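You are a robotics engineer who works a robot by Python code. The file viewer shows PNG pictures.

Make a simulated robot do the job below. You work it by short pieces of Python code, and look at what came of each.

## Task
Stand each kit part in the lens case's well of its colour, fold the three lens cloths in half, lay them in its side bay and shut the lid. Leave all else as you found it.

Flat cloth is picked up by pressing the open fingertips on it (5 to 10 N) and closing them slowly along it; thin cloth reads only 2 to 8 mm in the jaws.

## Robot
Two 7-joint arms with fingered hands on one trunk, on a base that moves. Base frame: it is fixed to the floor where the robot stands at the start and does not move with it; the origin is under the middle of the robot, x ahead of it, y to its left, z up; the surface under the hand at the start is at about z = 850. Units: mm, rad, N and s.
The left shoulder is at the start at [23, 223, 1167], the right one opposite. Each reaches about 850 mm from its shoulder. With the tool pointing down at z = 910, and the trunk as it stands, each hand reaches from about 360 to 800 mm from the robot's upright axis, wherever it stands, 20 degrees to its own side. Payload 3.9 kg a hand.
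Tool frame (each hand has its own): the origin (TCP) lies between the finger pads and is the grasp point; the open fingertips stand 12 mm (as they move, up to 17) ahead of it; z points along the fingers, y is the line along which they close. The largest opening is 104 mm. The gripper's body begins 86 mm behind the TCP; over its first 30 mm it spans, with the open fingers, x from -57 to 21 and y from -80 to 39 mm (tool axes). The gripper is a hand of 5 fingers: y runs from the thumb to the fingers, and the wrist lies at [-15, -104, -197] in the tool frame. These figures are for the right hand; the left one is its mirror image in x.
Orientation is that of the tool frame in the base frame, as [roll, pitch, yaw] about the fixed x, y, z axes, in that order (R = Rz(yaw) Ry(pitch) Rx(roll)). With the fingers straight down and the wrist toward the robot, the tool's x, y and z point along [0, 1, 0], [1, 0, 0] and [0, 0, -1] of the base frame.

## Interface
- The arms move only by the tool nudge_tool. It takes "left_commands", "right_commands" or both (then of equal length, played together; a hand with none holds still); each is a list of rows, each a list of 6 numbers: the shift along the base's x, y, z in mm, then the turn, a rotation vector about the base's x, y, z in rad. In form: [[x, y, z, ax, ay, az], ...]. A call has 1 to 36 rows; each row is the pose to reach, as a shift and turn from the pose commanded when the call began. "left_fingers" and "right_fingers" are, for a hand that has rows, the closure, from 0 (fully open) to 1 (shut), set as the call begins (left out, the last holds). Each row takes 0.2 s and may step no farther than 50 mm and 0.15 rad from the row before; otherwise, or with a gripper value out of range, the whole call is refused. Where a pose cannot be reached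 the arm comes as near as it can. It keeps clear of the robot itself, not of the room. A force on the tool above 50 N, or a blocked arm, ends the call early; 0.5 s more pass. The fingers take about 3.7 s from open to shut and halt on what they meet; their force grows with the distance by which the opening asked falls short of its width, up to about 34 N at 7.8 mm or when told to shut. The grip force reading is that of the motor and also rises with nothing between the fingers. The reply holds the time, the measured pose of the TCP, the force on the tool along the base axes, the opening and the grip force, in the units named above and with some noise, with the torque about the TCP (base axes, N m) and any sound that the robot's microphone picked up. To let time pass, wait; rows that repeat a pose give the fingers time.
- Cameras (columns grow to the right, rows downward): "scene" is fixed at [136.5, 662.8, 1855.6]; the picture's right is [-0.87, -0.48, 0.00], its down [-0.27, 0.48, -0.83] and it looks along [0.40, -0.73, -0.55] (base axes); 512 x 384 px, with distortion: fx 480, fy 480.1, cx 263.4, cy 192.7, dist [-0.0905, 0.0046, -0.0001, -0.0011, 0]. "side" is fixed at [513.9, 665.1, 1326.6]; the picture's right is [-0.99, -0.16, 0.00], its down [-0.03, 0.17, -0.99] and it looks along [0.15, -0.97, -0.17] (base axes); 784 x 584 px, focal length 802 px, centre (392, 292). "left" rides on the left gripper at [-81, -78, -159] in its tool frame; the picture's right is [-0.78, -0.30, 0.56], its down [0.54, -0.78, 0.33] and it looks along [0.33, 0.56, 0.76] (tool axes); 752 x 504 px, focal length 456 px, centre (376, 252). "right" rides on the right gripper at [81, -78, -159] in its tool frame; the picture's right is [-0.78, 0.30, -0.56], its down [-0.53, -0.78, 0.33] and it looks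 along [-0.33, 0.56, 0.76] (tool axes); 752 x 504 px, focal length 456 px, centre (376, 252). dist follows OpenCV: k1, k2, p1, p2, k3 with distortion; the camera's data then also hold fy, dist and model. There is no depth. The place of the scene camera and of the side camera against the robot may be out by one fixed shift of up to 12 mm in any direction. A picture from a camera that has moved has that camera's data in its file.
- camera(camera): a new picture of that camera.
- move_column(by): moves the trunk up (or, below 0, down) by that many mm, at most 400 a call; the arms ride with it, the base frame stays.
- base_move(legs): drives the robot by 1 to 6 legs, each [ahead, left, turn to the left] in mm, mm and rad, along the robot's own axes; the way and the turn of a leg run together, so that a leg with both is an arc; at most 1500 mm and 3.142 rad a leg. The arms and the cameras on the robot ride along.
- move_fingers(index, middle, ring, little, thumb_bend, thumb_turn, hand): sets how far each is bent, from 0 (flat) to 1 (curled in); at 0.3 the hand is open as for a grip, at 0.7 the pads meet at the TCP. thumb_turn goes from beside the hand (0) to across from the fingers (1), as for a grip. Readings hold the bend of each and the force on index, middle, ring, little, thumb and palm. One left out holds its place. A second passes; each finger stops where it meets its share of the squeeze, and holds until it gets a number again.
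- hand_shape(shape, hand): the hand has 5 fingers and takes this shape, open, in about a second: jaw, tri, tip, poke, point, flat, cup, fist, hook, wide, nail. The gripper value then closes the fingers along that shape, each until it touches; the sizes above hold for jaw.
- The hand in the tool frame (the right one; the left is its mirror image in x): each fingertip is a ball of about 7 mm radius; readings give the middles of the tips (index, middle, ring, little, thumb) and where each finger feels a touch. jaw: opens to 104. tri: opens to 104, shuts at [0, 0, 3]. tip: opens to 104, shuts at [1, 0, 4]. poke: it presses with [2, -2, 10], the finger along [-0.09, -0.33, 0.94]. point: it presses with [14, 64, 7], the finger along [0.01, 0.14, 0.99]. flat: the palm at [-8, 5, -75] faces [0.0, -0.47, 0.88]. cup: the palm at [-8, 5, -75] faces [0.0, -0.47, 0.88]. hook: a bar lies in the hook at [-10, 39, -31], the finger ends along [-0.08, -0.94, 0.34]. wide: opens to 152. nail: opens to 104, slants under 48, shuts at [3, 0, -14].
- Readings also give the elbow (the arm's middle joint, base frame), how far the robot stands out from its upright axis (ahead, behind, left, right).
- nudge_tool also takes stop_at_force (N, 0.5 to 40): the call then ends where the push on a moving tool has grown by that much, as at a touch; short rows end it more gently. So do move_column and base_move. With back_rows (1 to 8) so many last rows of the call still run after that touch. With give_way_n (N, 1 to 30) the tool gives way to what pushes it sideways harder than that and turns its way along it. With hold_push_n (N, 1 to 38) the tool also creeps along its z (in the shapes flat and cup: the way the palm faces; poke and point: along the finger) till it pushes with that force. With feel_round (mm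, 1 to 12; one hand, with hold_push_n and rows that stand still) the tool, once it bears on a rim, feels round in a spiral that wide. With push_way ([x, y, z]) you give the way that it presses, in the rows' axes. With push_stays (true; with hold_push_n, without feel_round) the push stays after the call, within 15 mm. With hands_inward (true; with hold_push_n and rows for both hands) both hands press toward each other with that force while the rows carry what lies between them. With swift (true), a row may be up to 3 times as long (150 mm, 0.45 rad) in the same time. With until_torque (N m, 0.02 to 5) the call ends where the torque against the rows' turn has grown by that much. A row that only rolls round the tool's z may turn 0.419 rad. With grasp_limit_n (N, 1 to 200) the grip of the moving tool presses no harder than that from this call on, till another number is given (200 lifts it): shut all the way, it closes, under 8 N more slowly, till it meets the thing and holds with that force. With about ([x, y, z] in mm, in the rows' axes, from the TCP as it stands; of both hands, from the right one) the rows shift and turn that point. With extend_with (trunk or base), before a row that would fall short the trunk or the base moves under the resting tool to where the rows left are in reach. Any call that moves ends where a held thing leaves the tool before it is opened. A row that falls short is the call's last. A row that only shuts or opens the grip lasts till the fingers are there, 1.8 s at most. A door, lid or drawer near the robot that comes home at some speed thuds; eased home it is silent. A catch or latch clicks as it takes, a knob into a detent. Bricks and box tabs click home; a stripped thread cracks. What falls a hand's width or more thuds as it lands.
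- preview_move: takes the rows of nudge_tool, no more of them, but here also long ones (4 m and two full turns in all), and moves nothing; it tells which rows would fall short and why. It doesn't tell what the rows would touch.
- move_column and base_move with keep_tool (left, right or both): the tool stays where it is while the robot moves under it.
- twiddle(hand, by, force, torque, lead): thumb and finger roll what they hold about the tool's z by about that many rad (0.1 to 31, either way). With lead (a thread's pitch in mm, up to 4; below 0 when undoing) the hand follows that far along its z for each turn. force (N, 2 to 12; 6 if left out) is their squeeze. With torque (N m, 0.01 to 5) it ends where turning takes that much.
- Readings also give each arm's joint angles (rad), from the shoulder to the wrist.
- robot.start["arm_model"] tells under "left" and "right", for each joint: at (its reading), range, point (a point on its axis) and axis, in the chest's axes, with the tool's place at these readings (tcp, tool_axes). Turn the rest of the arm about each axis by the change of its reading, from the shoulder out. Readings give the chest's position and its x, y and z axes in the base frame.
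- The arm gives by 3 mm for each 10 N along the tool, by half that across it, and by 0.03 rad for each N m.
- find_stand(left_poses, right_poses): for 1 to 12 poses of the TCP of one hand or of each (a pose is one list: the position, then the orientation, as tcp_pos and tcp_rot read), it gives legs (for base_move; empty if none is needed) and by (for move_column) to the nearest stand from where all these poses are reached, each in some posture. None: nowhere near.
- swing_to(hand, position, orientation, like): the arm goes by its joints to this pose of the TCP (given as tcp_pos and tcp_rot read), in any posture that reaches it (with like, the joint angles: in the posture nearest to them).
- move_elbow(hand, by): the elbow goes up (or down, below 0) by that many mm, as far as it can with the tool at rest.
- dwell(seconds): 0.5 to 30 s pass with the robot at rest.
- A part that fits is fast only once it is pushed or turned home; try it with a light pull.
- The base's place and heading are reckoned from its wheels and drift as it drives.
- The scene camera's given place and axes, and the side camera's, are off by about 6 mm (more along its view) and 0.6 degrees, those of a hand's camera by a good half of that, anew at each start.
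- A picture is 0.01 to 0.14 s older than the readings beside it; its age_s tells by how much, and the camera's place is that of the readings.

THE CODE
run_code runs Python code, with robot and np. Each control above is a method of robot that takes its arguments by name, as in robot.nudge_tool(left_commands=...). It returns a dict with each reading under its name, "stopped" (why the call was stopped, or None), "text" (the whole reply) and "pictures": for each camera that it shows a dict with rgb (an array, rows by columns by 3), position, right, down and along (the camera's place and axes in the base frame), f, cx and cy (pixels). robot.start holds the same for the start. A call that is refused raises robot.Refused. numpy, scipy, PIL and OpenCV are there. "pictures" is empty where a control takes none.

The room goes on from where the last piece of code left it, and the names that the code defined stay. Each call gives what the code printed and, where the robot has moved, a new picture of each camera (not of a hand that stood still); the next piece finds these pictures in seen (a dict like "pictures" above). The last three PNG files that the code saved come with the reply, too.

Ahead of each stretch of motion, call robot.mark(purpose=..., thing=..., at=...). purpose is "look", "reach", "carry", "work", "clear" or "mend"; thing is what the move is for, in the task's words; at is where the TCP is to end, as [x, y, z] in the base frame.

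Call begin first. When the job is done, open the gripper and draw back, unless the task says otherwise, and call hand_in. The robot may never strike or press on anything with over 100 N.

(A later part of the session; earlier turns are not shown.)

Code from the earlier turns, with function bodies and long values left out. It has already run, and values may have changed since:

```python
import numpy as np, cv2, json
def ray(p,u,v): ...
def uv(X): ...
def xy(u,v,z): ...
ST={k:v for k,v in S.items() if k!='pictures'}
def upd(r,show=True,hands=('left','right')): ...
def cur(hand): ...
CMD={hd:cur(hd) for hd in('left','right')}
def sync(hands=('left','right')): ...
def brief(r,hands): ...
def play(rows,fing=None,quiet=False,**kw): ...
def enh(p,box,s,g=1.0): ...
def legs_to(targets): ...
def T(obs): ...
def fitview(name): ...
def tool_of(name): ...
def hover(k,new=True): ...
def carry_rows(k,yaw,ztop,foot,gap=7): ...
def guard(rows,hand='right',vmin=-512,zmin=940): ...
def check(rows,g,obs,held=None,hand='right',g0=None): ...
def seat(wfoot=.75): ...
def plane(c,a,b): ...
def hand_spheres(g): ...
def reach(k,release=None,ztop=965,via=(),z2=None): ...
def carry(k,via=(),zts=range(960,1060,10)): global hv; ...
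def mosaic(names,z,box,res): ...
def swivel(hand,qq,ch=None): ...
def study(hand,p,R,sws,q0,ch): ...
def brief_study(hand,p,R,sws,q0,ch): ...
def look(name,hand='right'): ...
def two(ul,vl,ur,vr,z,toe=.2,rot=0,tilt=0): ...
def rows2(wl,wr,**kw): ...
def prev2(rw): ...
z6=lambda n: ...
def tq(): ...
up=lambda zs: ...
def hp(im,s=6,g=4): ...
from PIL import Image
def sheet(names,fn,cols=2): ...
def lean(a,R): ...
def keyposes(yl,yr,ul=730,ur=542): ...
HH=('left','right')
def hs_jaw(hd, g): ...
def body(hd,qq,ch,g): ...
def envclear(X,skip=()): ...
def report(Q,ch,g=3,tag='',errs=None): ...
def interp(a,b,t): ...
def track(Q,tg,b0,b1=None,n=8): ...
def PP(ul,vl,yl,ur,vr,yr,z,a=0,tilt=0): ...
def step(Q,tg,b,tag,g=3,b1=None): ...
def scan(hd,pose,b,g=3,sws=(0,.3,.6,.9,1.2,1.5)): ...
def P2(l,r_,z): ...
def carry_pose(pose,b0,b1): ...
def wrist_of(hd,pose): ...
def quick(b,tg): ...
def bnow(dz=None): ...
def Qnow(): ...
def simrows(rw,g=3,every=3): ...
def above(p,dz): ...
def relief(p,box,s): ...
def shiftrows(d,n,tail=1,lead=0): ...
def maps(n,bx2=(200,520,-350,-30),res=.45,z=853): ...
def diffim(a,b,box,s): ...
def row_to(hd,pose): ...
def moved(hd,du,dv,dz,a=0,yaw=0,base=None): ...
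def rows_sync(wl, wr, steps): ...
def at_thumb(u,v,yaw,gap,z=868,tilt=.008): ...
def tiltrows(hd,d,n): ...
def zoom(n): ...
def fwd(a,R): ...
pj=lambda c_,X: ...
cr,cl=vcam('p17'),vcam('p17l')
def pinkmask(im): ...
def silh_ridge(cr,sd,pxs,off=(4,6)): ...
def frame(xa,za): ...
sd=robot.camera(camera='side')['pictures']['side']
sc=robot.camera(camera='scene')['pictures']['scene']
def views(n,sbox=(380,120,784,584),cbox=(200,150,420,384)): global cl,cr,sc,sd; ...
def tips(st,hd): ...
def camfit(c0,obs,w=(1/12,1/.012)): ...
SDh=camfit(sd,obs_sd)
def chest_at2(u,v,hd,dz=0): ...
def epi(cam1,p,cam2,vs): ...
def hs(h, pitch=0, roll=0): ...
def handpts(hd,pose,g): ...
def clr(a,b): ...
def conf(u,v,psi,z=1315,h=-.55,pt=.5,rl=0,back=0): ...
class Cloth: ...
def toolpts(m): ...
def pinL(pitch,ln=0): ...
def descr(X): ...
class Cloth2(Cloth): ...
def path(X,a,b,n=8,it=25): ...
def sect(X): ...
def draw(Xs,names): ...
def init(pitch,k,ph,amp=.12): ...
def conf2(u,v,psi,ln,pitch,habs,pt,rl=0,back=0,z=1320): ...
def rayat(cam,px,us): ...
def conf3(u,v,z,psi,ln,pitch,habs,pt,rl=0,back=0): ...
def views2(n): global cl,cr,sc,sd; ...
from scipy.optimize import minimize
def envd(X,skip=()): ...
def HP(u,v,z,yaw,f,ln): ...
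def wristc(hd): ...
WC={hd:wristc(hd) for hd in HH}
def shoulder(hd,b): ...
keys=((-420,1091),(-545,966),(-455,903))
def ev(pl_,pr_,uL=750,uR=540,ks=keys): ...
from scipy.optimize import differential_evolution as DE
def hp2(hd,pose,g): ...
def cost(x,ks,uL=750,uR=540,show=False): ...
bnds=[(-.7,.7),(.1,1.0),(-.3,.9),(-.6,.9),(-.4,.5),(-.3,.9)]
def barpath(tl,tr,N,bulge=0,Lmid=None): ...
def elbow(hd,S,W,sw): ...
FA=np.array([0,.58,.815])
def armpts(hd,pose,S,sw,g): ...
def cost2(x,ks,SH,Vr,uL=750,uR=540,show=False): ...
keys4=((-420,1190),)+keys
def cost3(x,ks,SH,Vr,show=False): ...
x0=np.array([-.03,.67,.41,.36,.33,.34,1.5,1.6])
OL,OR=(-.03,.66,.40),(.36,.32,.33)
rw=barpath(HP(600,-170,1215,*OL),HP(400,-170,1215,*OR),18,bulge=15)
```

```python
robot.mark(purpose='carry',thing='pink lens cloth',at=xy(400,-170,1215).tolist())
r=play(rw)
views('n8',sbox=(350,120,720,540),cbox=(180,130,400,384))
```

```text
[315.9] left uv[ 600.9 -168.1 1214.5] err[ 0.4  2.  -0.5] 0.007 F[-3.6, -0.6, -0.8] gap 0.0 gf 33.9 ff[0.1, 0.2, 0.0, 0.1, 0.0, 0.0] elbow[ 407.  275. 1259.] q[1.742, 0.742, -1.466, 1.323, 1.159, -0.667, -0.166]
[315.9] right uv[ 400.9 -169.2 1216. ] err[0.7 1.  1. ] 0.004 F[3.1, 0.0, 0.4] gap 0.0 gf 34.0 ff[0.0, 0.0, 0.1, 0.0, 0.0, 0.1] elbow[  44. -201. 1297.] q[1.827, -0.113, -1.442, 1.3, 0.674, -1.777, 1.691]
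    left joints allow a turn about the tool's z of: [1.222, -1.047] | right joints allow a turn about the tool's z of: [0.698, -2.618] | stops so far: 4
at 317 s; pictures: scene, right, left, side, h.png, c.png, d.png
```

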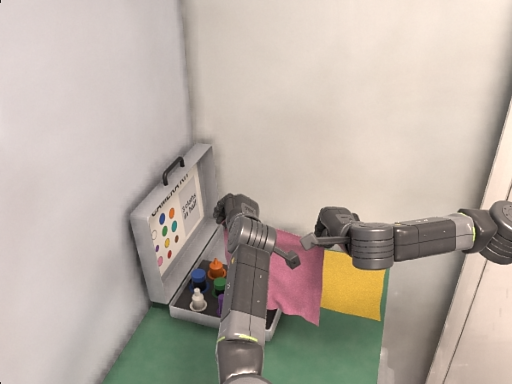

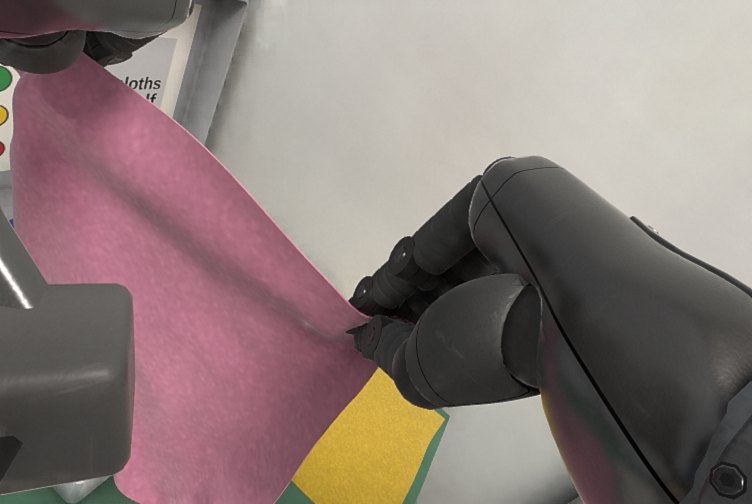

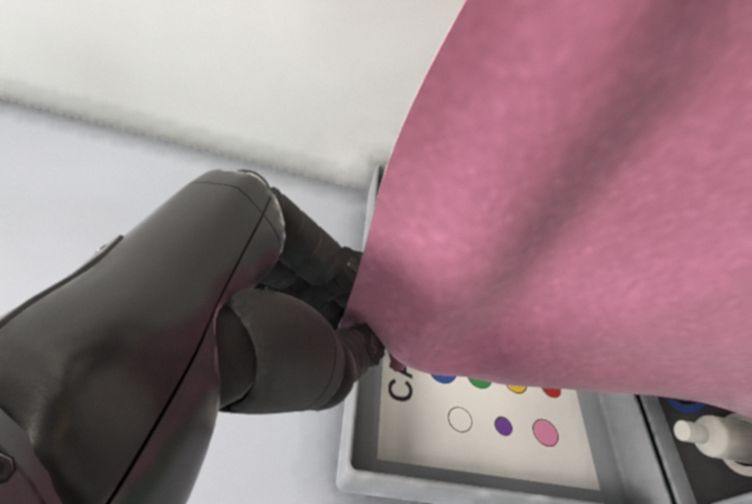

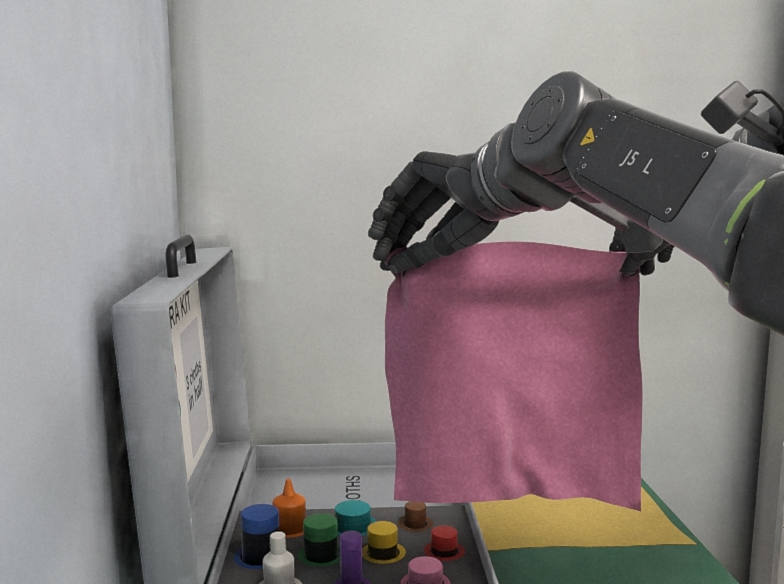

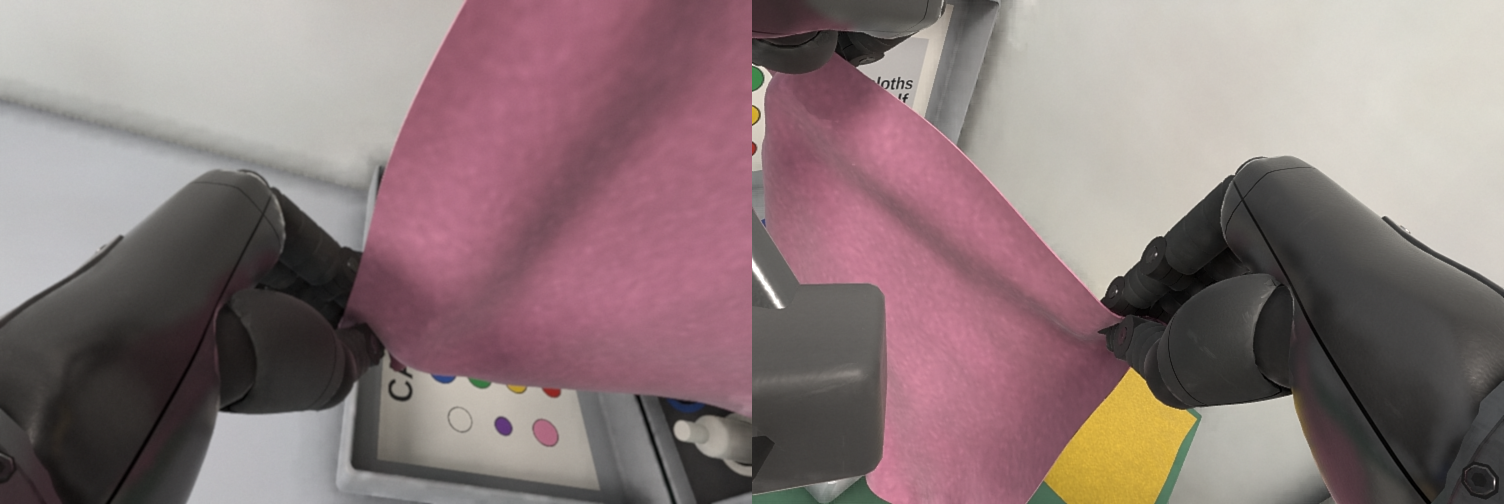

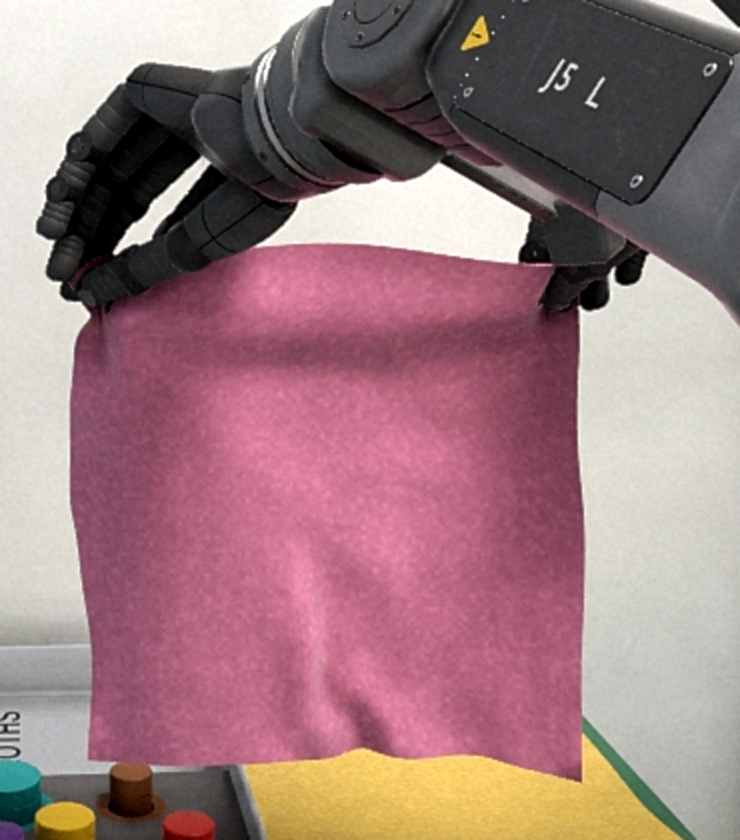

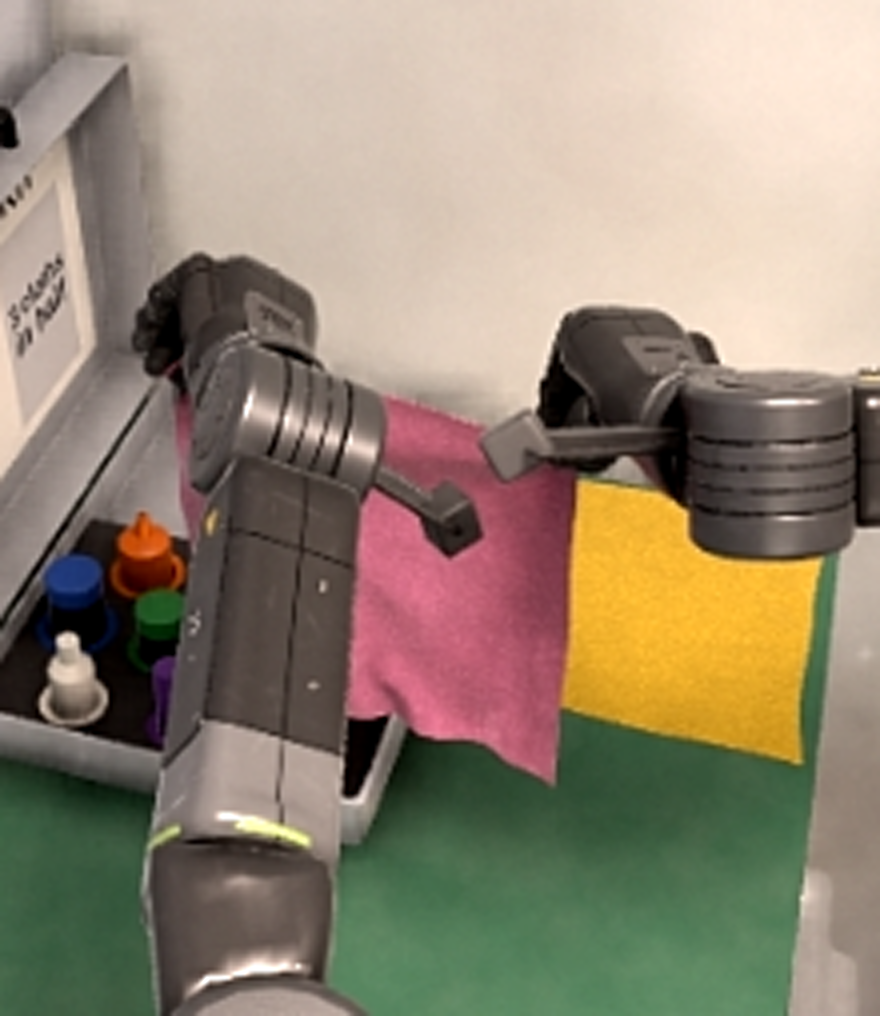

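```python
def onv(cam,px,v):
    o,d=ray(cam,*px);t=(v-uv(o)[1])/uv(d)[1];return o+d*t
for px in((394,500),(640,510),(530,494),(385,330),(641,400),(510,241),(600,252),(639,275)):
    print(px,[uv(onv(SDh,px,v)).round().tolist() for v in(-155,-170,-185)])
# scene camera offset from known fingertips and case corner
print(pj(sc,cur('left')[0]),pj(sc,cur('right')[0]),[pj(sc,onv(SDh,(640,510),v)).round(1).tolist() for v in(-140,-170,-200)])
print([pj(cr,onv(SDh,(394,500),v)).round().tolist() for v in(-150,-170,-190)],[pj(cr,onv(SDh,(510,241),v)).round().tolist() for v in(-170,-185,-200)])
tq()
```

```text
(394, 500) [[612.0, -155.0, 1001.0], [612.0, -170.0, 994.0], [611.0, -185.0, 987.0]]
(640, 510) [[381.0, -155.0, 984.0], [375.0, -170.0, 976.0], [369.0, -185.0, 969.0]]
(530, 494) [[486.0, -155.0, 1003.0], [482.0, -170.0, 996.0], [479.0, -185.0, 989.0]]
(385, 330) [[620.0, -155.0, 1162.0], [619.0, -170.0, 1158.0], [618.0, -185.0, 1155.0]]
(641, 400) [[385.0, -155.0, 1092.0], [380.0, -170.0, 1087.0], [374.0, -185.0, 1082.0]]
(510, 241) [[510.0, -155.0, 1239.0], [507.0, -170.0, 1238.0], [504.0, -185.0, 1236.0]]
(600, 252) [[429.0, -155.0, 1229.0], [425.0, -170.0, 1227.0], [420.0, -185.0, 1225.0]]
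(639, 275) [[393.0, -155.0, 1208.0], [388.0, -170.0, 1205.0], [382.0, -185.0, 1203.0]]
[[223.752 224.098]] [[312.886 239.497]] [[[310.6, 323.4]], [[317.7, 319.4]], [[324.4, 315.5]]]
[[[-38.0, 338.0]], [[-5.0, 333.0]], [[24.0, 329.0]]] [[[203.0, 140.0]], [[231.0, 144.0]], [[255.0, 147.0]]]
left torque in tool [-0.04  0.17 -0.06] F [-3.3 -0.4 -1.7]
right torque in tool [0.08 0.04 0.04] F [2.5 1.7 0.8]
at 317 s; pictures: none, as the robot has not moved
```

```python
robot.mark(purpose='carry',thing='pink lens cloth',at=xy(548,-430,1220).tolist())
wl=[HP(607,-160,1208,*OL)];wr=[HP(411,-160,1219,*OR)]
r=play(rows_sync(wl,wr,[3]))
legs=legs_to([(55,-122,-.76)]);print(legs)
r=upd(robot.base_move(legs=legs),False);sync();brief(r,HH);print(bnow(),r['stopped'])
views('n9',sbox=(200,150,560,560),cbox=(130,100,350,344))
```

```text
left max step 7.0 0.0
right max step 7.0 0.0
[318.5] left uv[ 607.7 -158.9 1208.2] err[0.5 1.2 0.2] 0.004 F[-0.6, 0.0, -0.9] gap 0.0 gf 33.5 ff[0.0, 0.0, 0.0, 0.1, 0.0, 0.0] elbow[ 408.  283. 1256.] q[1.728, 0.766, -1.466, 1.33, 1.169, -0.651, -0.188]
[318.5] right uv[ 411.3 -159.4 1219.9] err[0.1 0.6 0.9] 0.006 F[0.2, -0.5, 0.2] gap 0.0 gf 33.6 ff[0.0, 0.1, 0.0, 0.1, 0.0, 0.0] elbow[  48. -185. 1316.] q[1.89, -0.157, -1.515, 1.234, 0.759, -1.726, 1.726]
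    left joints allow a turn about the tool's z of: [1.222, -1.047] | right joints allow a turn about the tool's z of: [0.524, -2.618] | stops so far: 4
[[285.08566334005945, -103.45258925014737, -0.007000000000000006]]
[321.3] left uv[ 744.4 -420.2 1206.8] err[0. 0. 0.] 0.000 F[-0.8, 0.0, -0.6] gap 0.0 gf 34.4 ff[0.1, 0.0, 0.1, 0.1, 0.0, 0.1] elbow[ 543.   23. 1256.] q[1.726, 0.764, -1.466, 1.33, 1.168, -0.651, -0.187]
[321.3] right uv[ 547.9 -421.4 1218.4] err[0. 0. 0.] 0.000 F[0.1, -0.6, 0.1] gap 0.0 gf 34.2 ff[0.1, 0.0, 0.0, 0.1, 0.0, 0.1] elbow[ 185. -447. 1315.] q[1.888, -0.155, -1.515, 1.237, 0.757, -1.726, 1.726]
    stops so far: 4
(np.float64(55.38384106302663), np.float64(-115.71706939386861), -0.753, 51.5) None
at 323 s; pictures: scene, right, left, side, h.png, c.png, d.png
```

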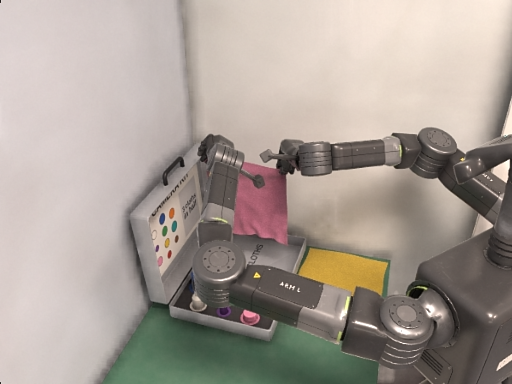

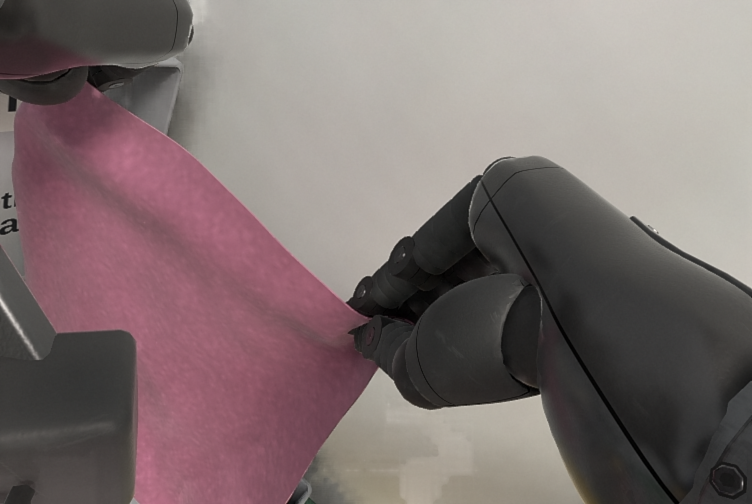

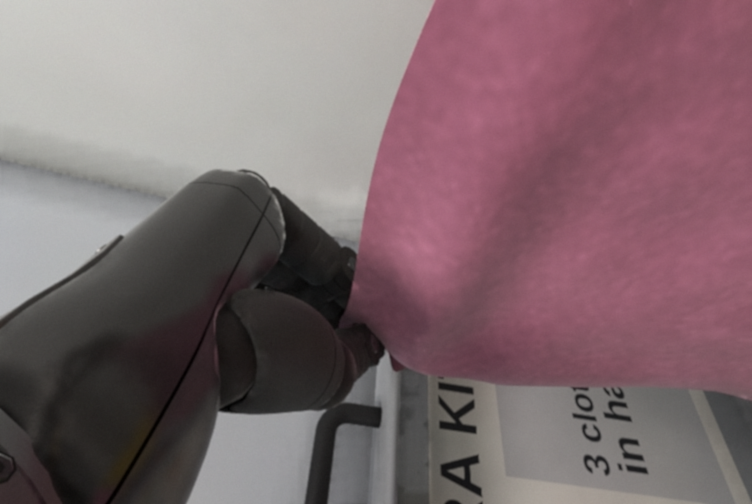

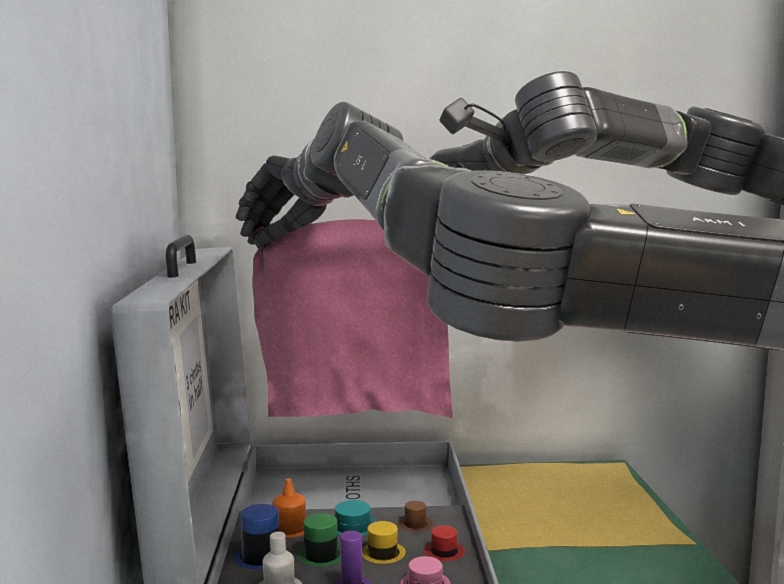

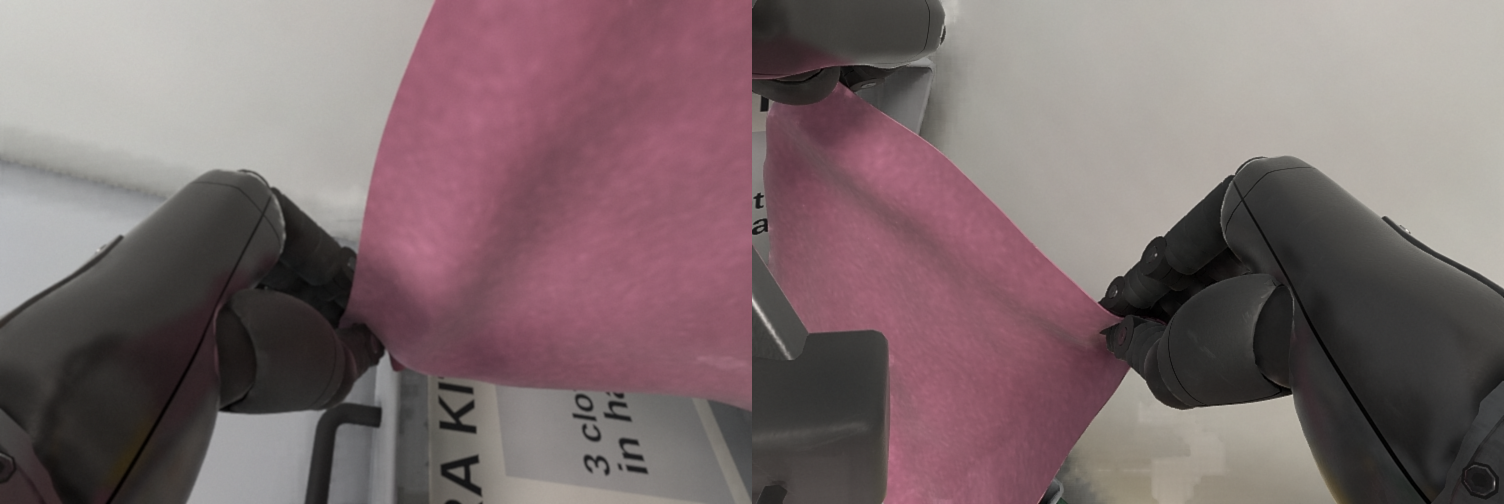

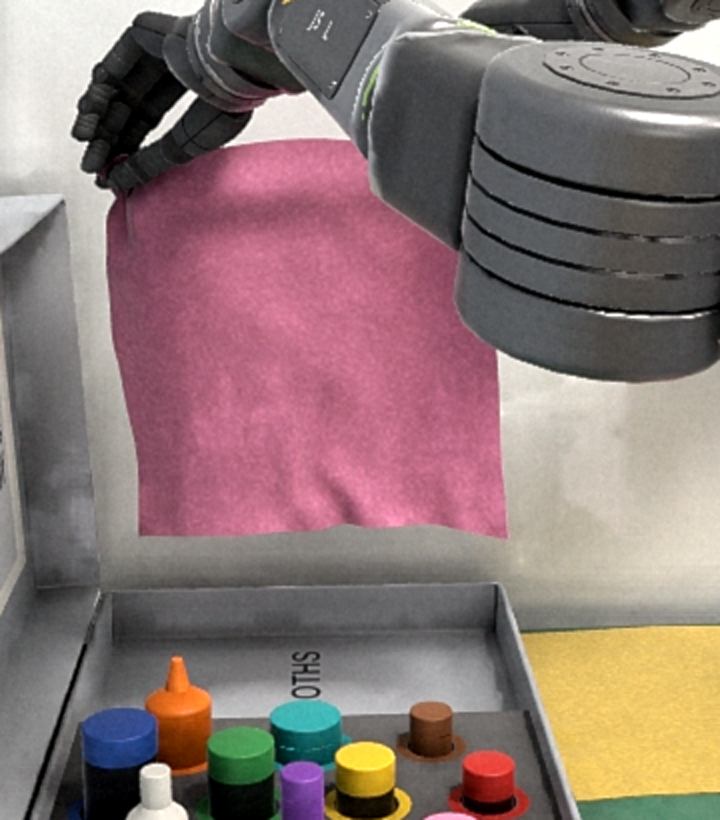

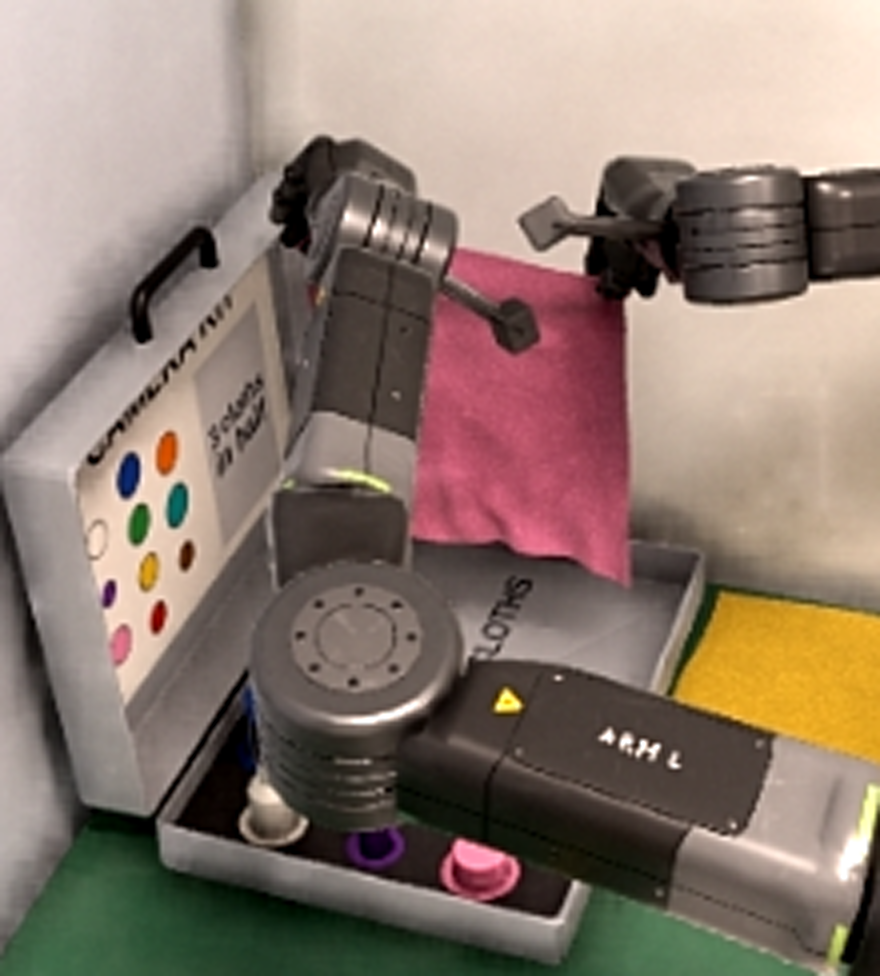

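```python
def overlay(cam,rgb,box,s,pts=(),lines=(),rad=None):
    im=enh({'rgb':rgb},box,s).copy()
    f=lambda X:((pj(cam,X)-box[:2]+.5)*s-.5)
    for L in lines:
        P=f(np.array([L[0]+(L[1]-L[0])*t for t in np.linspace(0,1,12)]));cv2.polylines(im,[(P*16).astype(np.int32)],False,(0,255,255),1,cv2.LINE_AA,4)
    for X in pts:
        q=f(X)[0];rr=7*cam['f']/((X-cam['position'])@cam['along'])*s;cv2.circle(im,(int(q[0]*16),int(q[1]*16)),int(rr*16),(255,255,0),1,cv2.LINE_AA,4)
    return im
def caselines(du=5.5,dv=-.5):
    P=lambda u,v,z:xy(u+du,v+dv,z);L=[]
    c=[(503,-175),(503,-569),(787,-569),(787,-175)]
    for i in range(4): L.append((P(*c[i],897),P(*c[(i+1)%4],897)))
    L+=[(P(507,-398,878),P(784,-398,878)),(P(507,-565,858),P(784,-565,858)),(P(785,-569,905),P(810.6,-569,1190)),(P(810.6,-569,1190),P(810.6,-175,1190)),(P(821,-312,1222),P(821,-407,1222))]
    return L
TP=list(tips(ST,'left'))+list(tips(ST,'right'))
Image.fromarray(overlay(SDh,sd['rgb'],(150,170,500,560),3,TP,caselines())).save('a.png')
Image.fromarray(np.hstack([overlay(cl,cl['rgb'],(250,300,752,504),2,(),caselines())[:400],overlay(cr,cr['rgb'],(60,20,260,220),2,(),caselines())])).save('b.png')
Image.fromarray(overlay(sc,sc['rgb'],(125,125,325,345),5,TP,caselines())).save('c.png')
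```

```text
at 323 s; pictures: a.png, b.png, c.png
```

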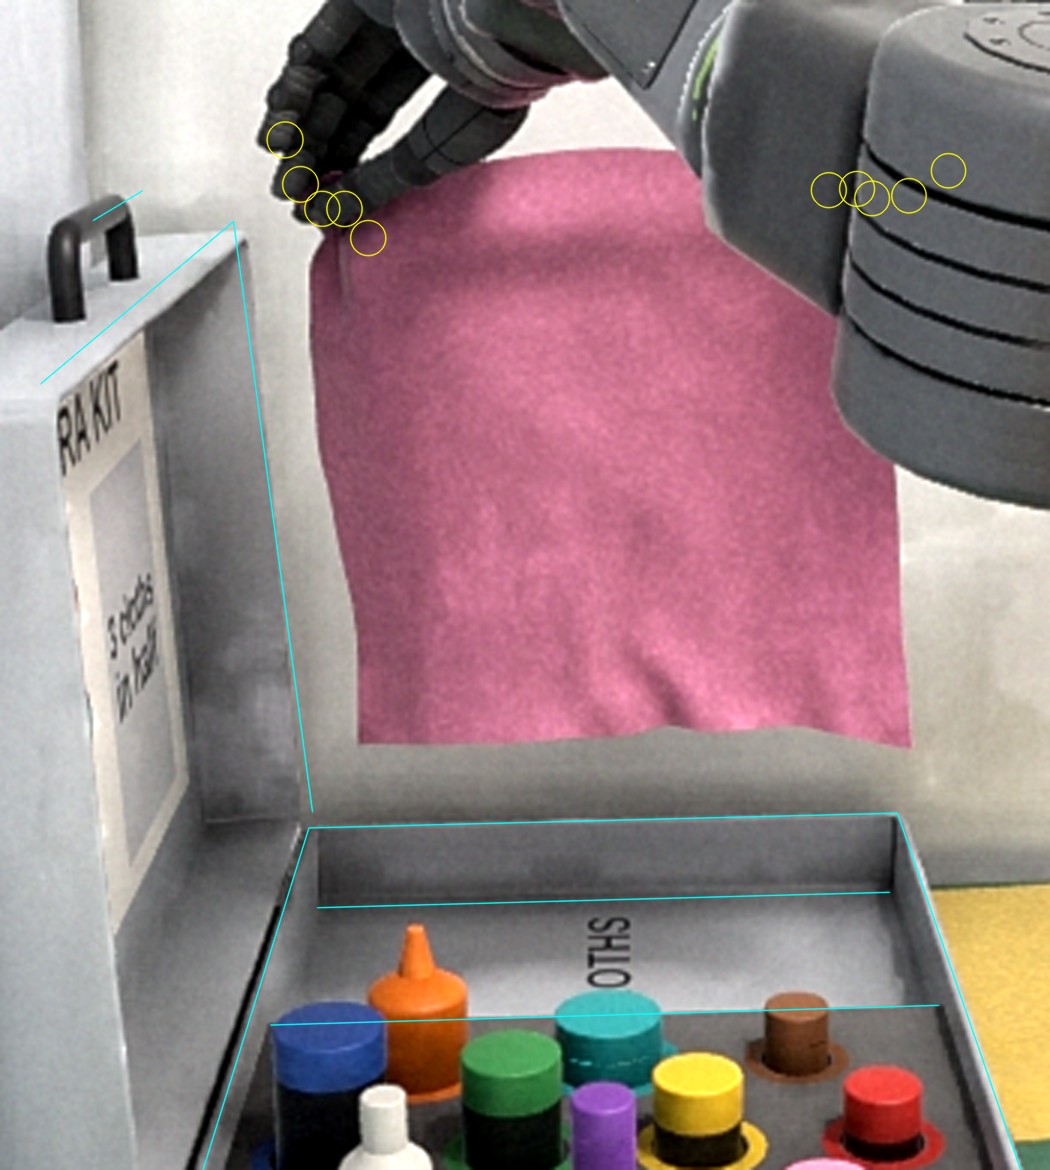

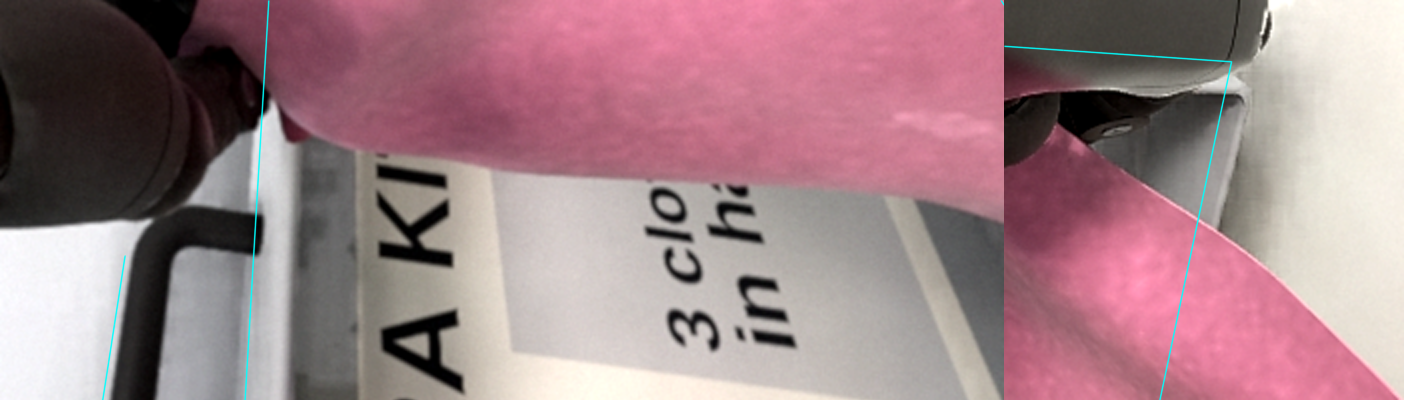

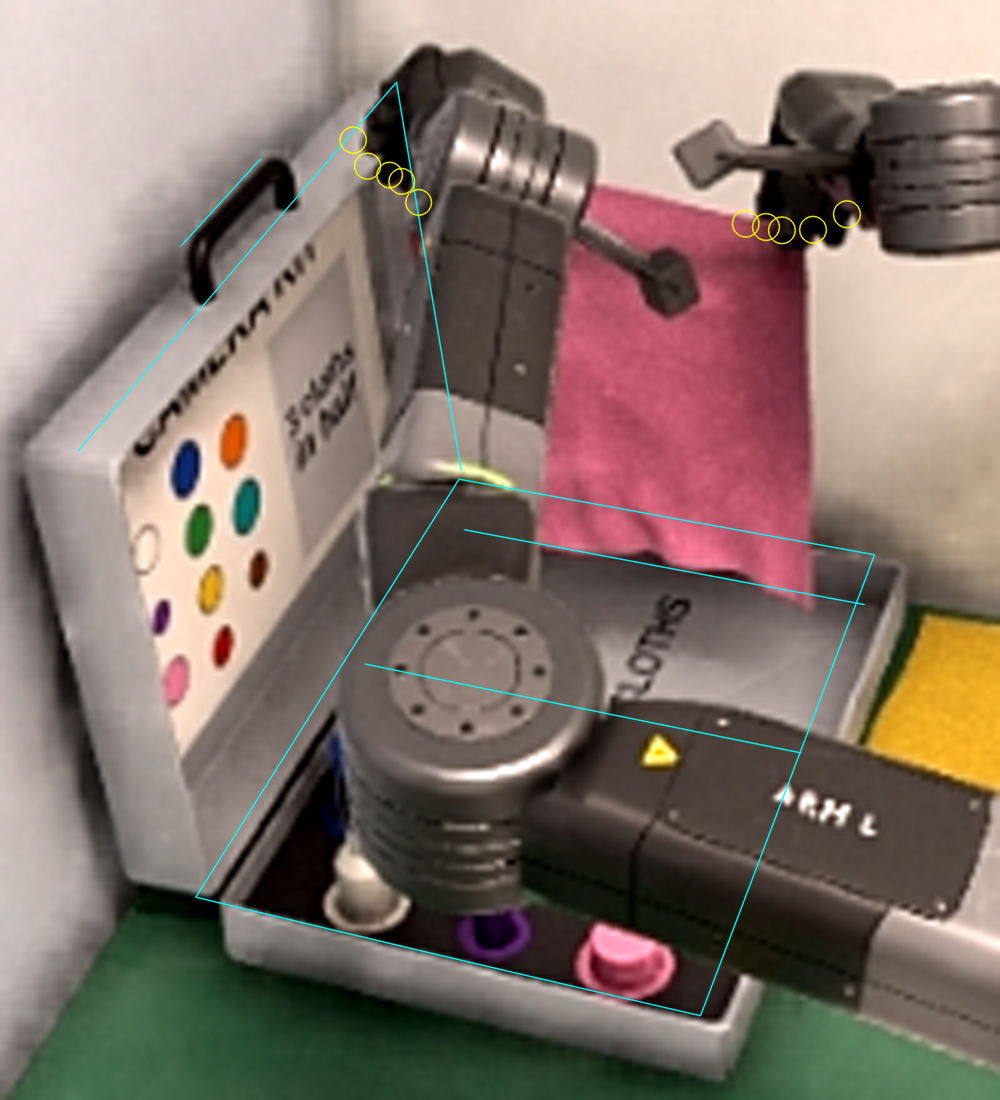

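```python
obs=[(xy(508.5,-569.5,897),(306.2,237.8)),(xy(508.5-2,-175.5,897),(271.5,329.5)),(xy(792.5,-175.5,897),(170.3,306.3))]
print([(pj(sc,X)[0]-p).round(1) for X,p in obs])
SC=dict(sc);SC['cx']=sc['cx']+5.6;SC['cy']=sc['cy']+1.8
print('right bottom (H)',T([(SDh,454,419),(SC,287.3,246)]),'left bottom',[uv(onv(SDh,(269,417.5),v)).round() for v in(-420,-440,-460)])
print('mid',T([(SDh,374,412),(SC,256,235)]))
def both(u,v,z,dzr=11,sp=196): return HP(u+sp/2,v,z,*OL),HP(u-sp/2,v,z+dzr,*OR)
W=[both(647,-424,1085),both(647,-545,964)]
rw=rows_sync([w[0] for w in W],[w[1] for w in W],[8,12]);simrows(rw,3,4)
```

```text
[array([-6.8, -2.3]), array([-6.1, -1.7]), array([-6.6, -2.4])]
right bottom (H) (array([ 524.5, -400.6,  990.4]), [0.5, 0.5]) left bottom [array([ 752., -420.,  991.]), array([ 754., -440.,  984.]), array([ 756., -460.,  977.])]
mid (array([ 622.1, -416.4,  996.2]), [0.3, 0.3])
left max step 20.0 0.001
right max step 20.0 0.001
row4 self 14 (35,36)
      l [ 1.64  0.78 -1.48  1.36  1.05 -0.58 -0.1 ] sw1.49 el [ 549.   26. 1232.] hand 27lidtop#12 arm 147lidtop#0 err 0
      r [ 1.81 -0.14 -1.57  1.29  0.71 -1.71  1.81] sw1.73 el [ 191. -455. 1289.] hand 140rwall#14 arm 68rwall#4 err 0
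row8 self 13 (35,36)
      l [ 1.49  0.78 -1.47  1.37  0.85 -0.48  0.03] sw1.50 el [ 549.   26. 1195.] hand 51lidtop#13 arm 134lidtop#0 err 0
      r [ 1.69 -0.14 -1.67  1.32  0.63 -1.67  1.91] sw1.72 el [ 195. -460. 1250.] hand 138rwall#14 arm 63rwall#4 err 0
row12 self 13 (35,36)
      l [ 1.38  0.66 -1.45  1.23  0.73 -0.41  0.09] sw1.48 el [ 542.   -9. 1165.] hand 65lidback#12 arm 137lidtop#0 err 0
      r [ 1.61 -0.09 -1.74  1.31  0.56 -1.58  1.95] sw1.72 el [ 187. -476. 1222.] hand 105rwall#14 arm 47rwall#4 err 0
row16 self 11 (38,36)
      l [ 1.34  0.43 -1.47  0.91  0.72 -0.29  0.06] sw1.48 el [ 520.  -79. 1144.] hand 45lidright#8 arm 136purple#1 err 0
      r [ 1.54 -0.01 -1.8   1.24  0.5  -1.43  1.95] sw1.74 el [ 172. -496. 1198.] hand 48rwall#14 arm 27rwall#4 err 0
row20 self 6 (38,36)
      l [ 1.36  0.28 -1.59  0.66  0.89 -0.18 -0.03] sw1.58 el [ 498. -124. 1145.] hand 21lidright#8 arm 134orange#0 err 0
      r [ 1.5   0.02 -1.82  1.18  0.47 -1.34  1.94] sw1.75 el [ 164. -503. 1187.] hand 17rwall#14 arm 20rwall#4 err 0
every row is in reach
left fingertips at the last pose, as now bent (base frame): [[842.0, -373.0, 959.0], [861.0, -373.0, 969.0], [865.0, -359.0, 981.0], [868.0, -353.0, 999.0], [850.0, -370.0, 970.0]]
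right fingertips at the last pose, as now bent (base frame): [[662.0, -412.0, 975.0], [646.0, -421.0, 970.0], [632.0, -429.0, 971.0], [616.0, -437.0, 980.0], [652.0, -414.0, 975.0]]
at 324 s; pictures: scene, side
```

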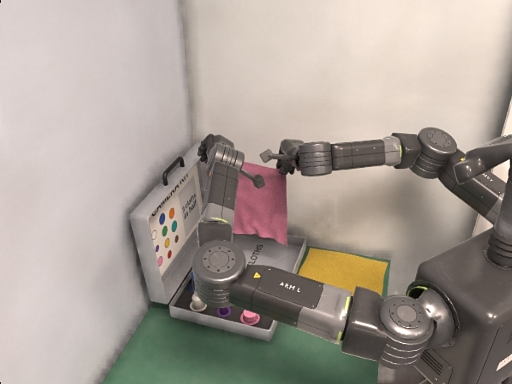

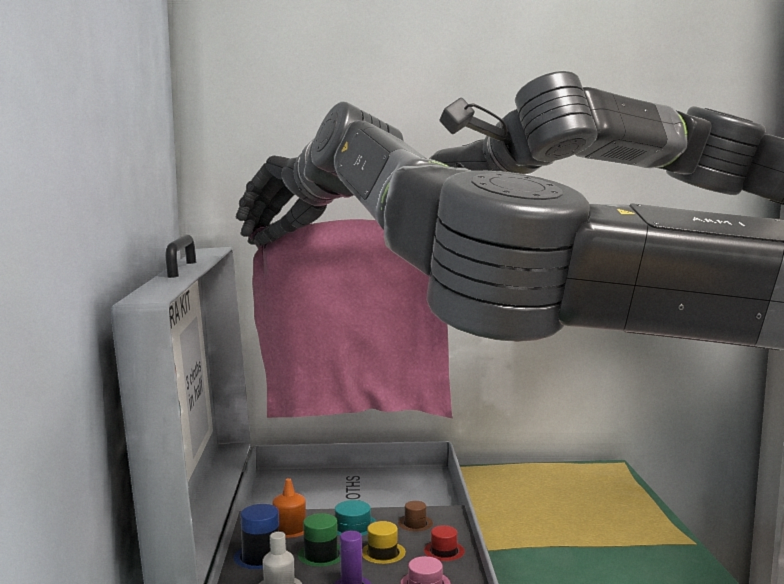

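```python
def stroke(pts,step=14,cu=652,**k):
    # pts: (v,z) corner points of the left grip; evenly spaced rows with soft ends
    P=np.array([[uv(CMD['left'][0])[1],CMD['left'][0][2]]]+list(pts),float);c0=(uv(CMD['left'][0])[0]+uv(CMD['right'][0])[0])/2
    s=np.r_[0,np.cumsum(np.linalg.norm(np.diff(P,axis=0),axis=1))];sg=np.linspace(0,s[-1],400)
    vv=np.minimum(step(sg) if callable(step) else step,np.minimum(8+.8*sg,5+.5*(s[-1]-sg)));t=np.r_[0,np.cumsum(np.diff(sg)/vv[1:])];N=int(np.ceil(t[-1]))
    ss=np.interp(np.arange(1,N+1)/N*t[-1],t,sg);rw={'left':[],'right':[]}
    for q in ss:
        a,b=both(c0+(cu-c0)*min(1,q/min(80,s[-1])),np.interp(q,s,P[:,0]),np.interp(q,s,P[:,1]),**k);rw['left'].append(row_to('left',a));rw['right'].append(row_to('right',b))
    return {h:np.array(v) for h,v in rw.items()}
rw=stroke([(-426,1078),(-434,1060),(-545,948)],step=lambda s:np.interp(s,[0,80,125],[28,28,13]))
print(len(rw['left']));simrows(rw,3,8)
a=robot.preview_move(left_commands=rw['left'].tolist(),right_commands=rw['right'].tolist())
if 'every row' in a['text']:
    robot.mark(purpose='work',thing='pink lens cloth: lay its first half in the side bay',at=xy(554,-545,959).tolist())
    r=play(rw)
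    views('n10',sbox=(200,280,520,560),cbox=(170,170,350,344))
```

```text
21
row5 self 13 (35,36)
      l [ 1.52  0.77 -1.48  1.34  0.91 -0.48 -0.02] sw1.50 el [ 549.   24. 1201.] hand 41lidtop#13 arm 130lidtop#0 err 0
      r [ 1.71 -0.15 -1.65  1.29  0.64 -1.67  1.88] sw1.72 el [ 197. -457. 1256.] hand 137rwall#14 arm 66rwall#4 err 0
row13 self 13 (35,36)
      l [ 1.37  0.57 -1.46  1.09  0.74 -0.36  0.06] sw1.48 el [ 535.  -38. 1157.] hand 58lidback#12 arm 138lidtop#0 err 0
      r [ 1.58 -0.07 -1.76  1.26  0.54 -1.51  1.94] sw1.73 el [ 183. -482. 1212.] hand 82rwall#14 arm 41rwall#4 err 0
row21 self 2 (38,36)
      l [ 1.37  0.24 -1.72  0.57  1.07 -0.1  -0.09] sw1.71 el [ 491. -136. 1145.] hand 16lidright#8 arm 122orange#0 err 0
      r [ 1.48 -0.   -1.84  1.13  0.46 -1.31  1.95] sw1.74 el [ 169. -496. 1177.] hand 17rwall#14 arm 27rwall#4 err 0
every row is in reach
left fingertips at the last pose, as now bent (base frame): [[847.0, -371.0, 943.0], [865.0, -372.0, 953.0], [870.0, -358.0, 965.0], [873.0, -352.0, 983.0], [855.0, -369.0, 954.0]]
right fingertips at the last pose, as now bent (base frame): [[667.0, -411.0, 959.0], [651.0, -420.0, 954.0], [637.0, -428.0, 955.0], [621.0, -436.0, 964.0], [657.0, -412.0, 959.0]]
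[328.4] left uv[ 750.5 -544.8  948.3] err[0.5 0.3 0.3] 0.003 F[-0.9, 0.5, -0.1] gap 0.0 gf 34.1 ff[0.1, 0.0, 0.0, 0.0, 0.0, 0.0] elbow[ 488. -135. 1148.] q[1.374, 0.243, -1.726, 0.569, 1.117, -0.091, -0.133]
[328.4] right uv[ 553.2 -543.6  959.6] err[-1.1  1.2  0.6] 0.007 F[0.5, -0.3, 0.2] gap 0.0 gf 33.7 ff[0.1, 0.0, 0.0, 0.1, 0.1, 0.0] elbow[ 157. -496. 1144.] q[1.358, 0.014, -1.639, 1.141, 0.286, -1.37, 1.836]
    left joints allow a turn about the tool's z of: [0.0, 0.0] | right joints allow a turn about the tool's z of: [0.873, -1.396] | stops so far: 4
at 328 s; pictures: scene, right, left, side, h.png, c.png, d.png
```

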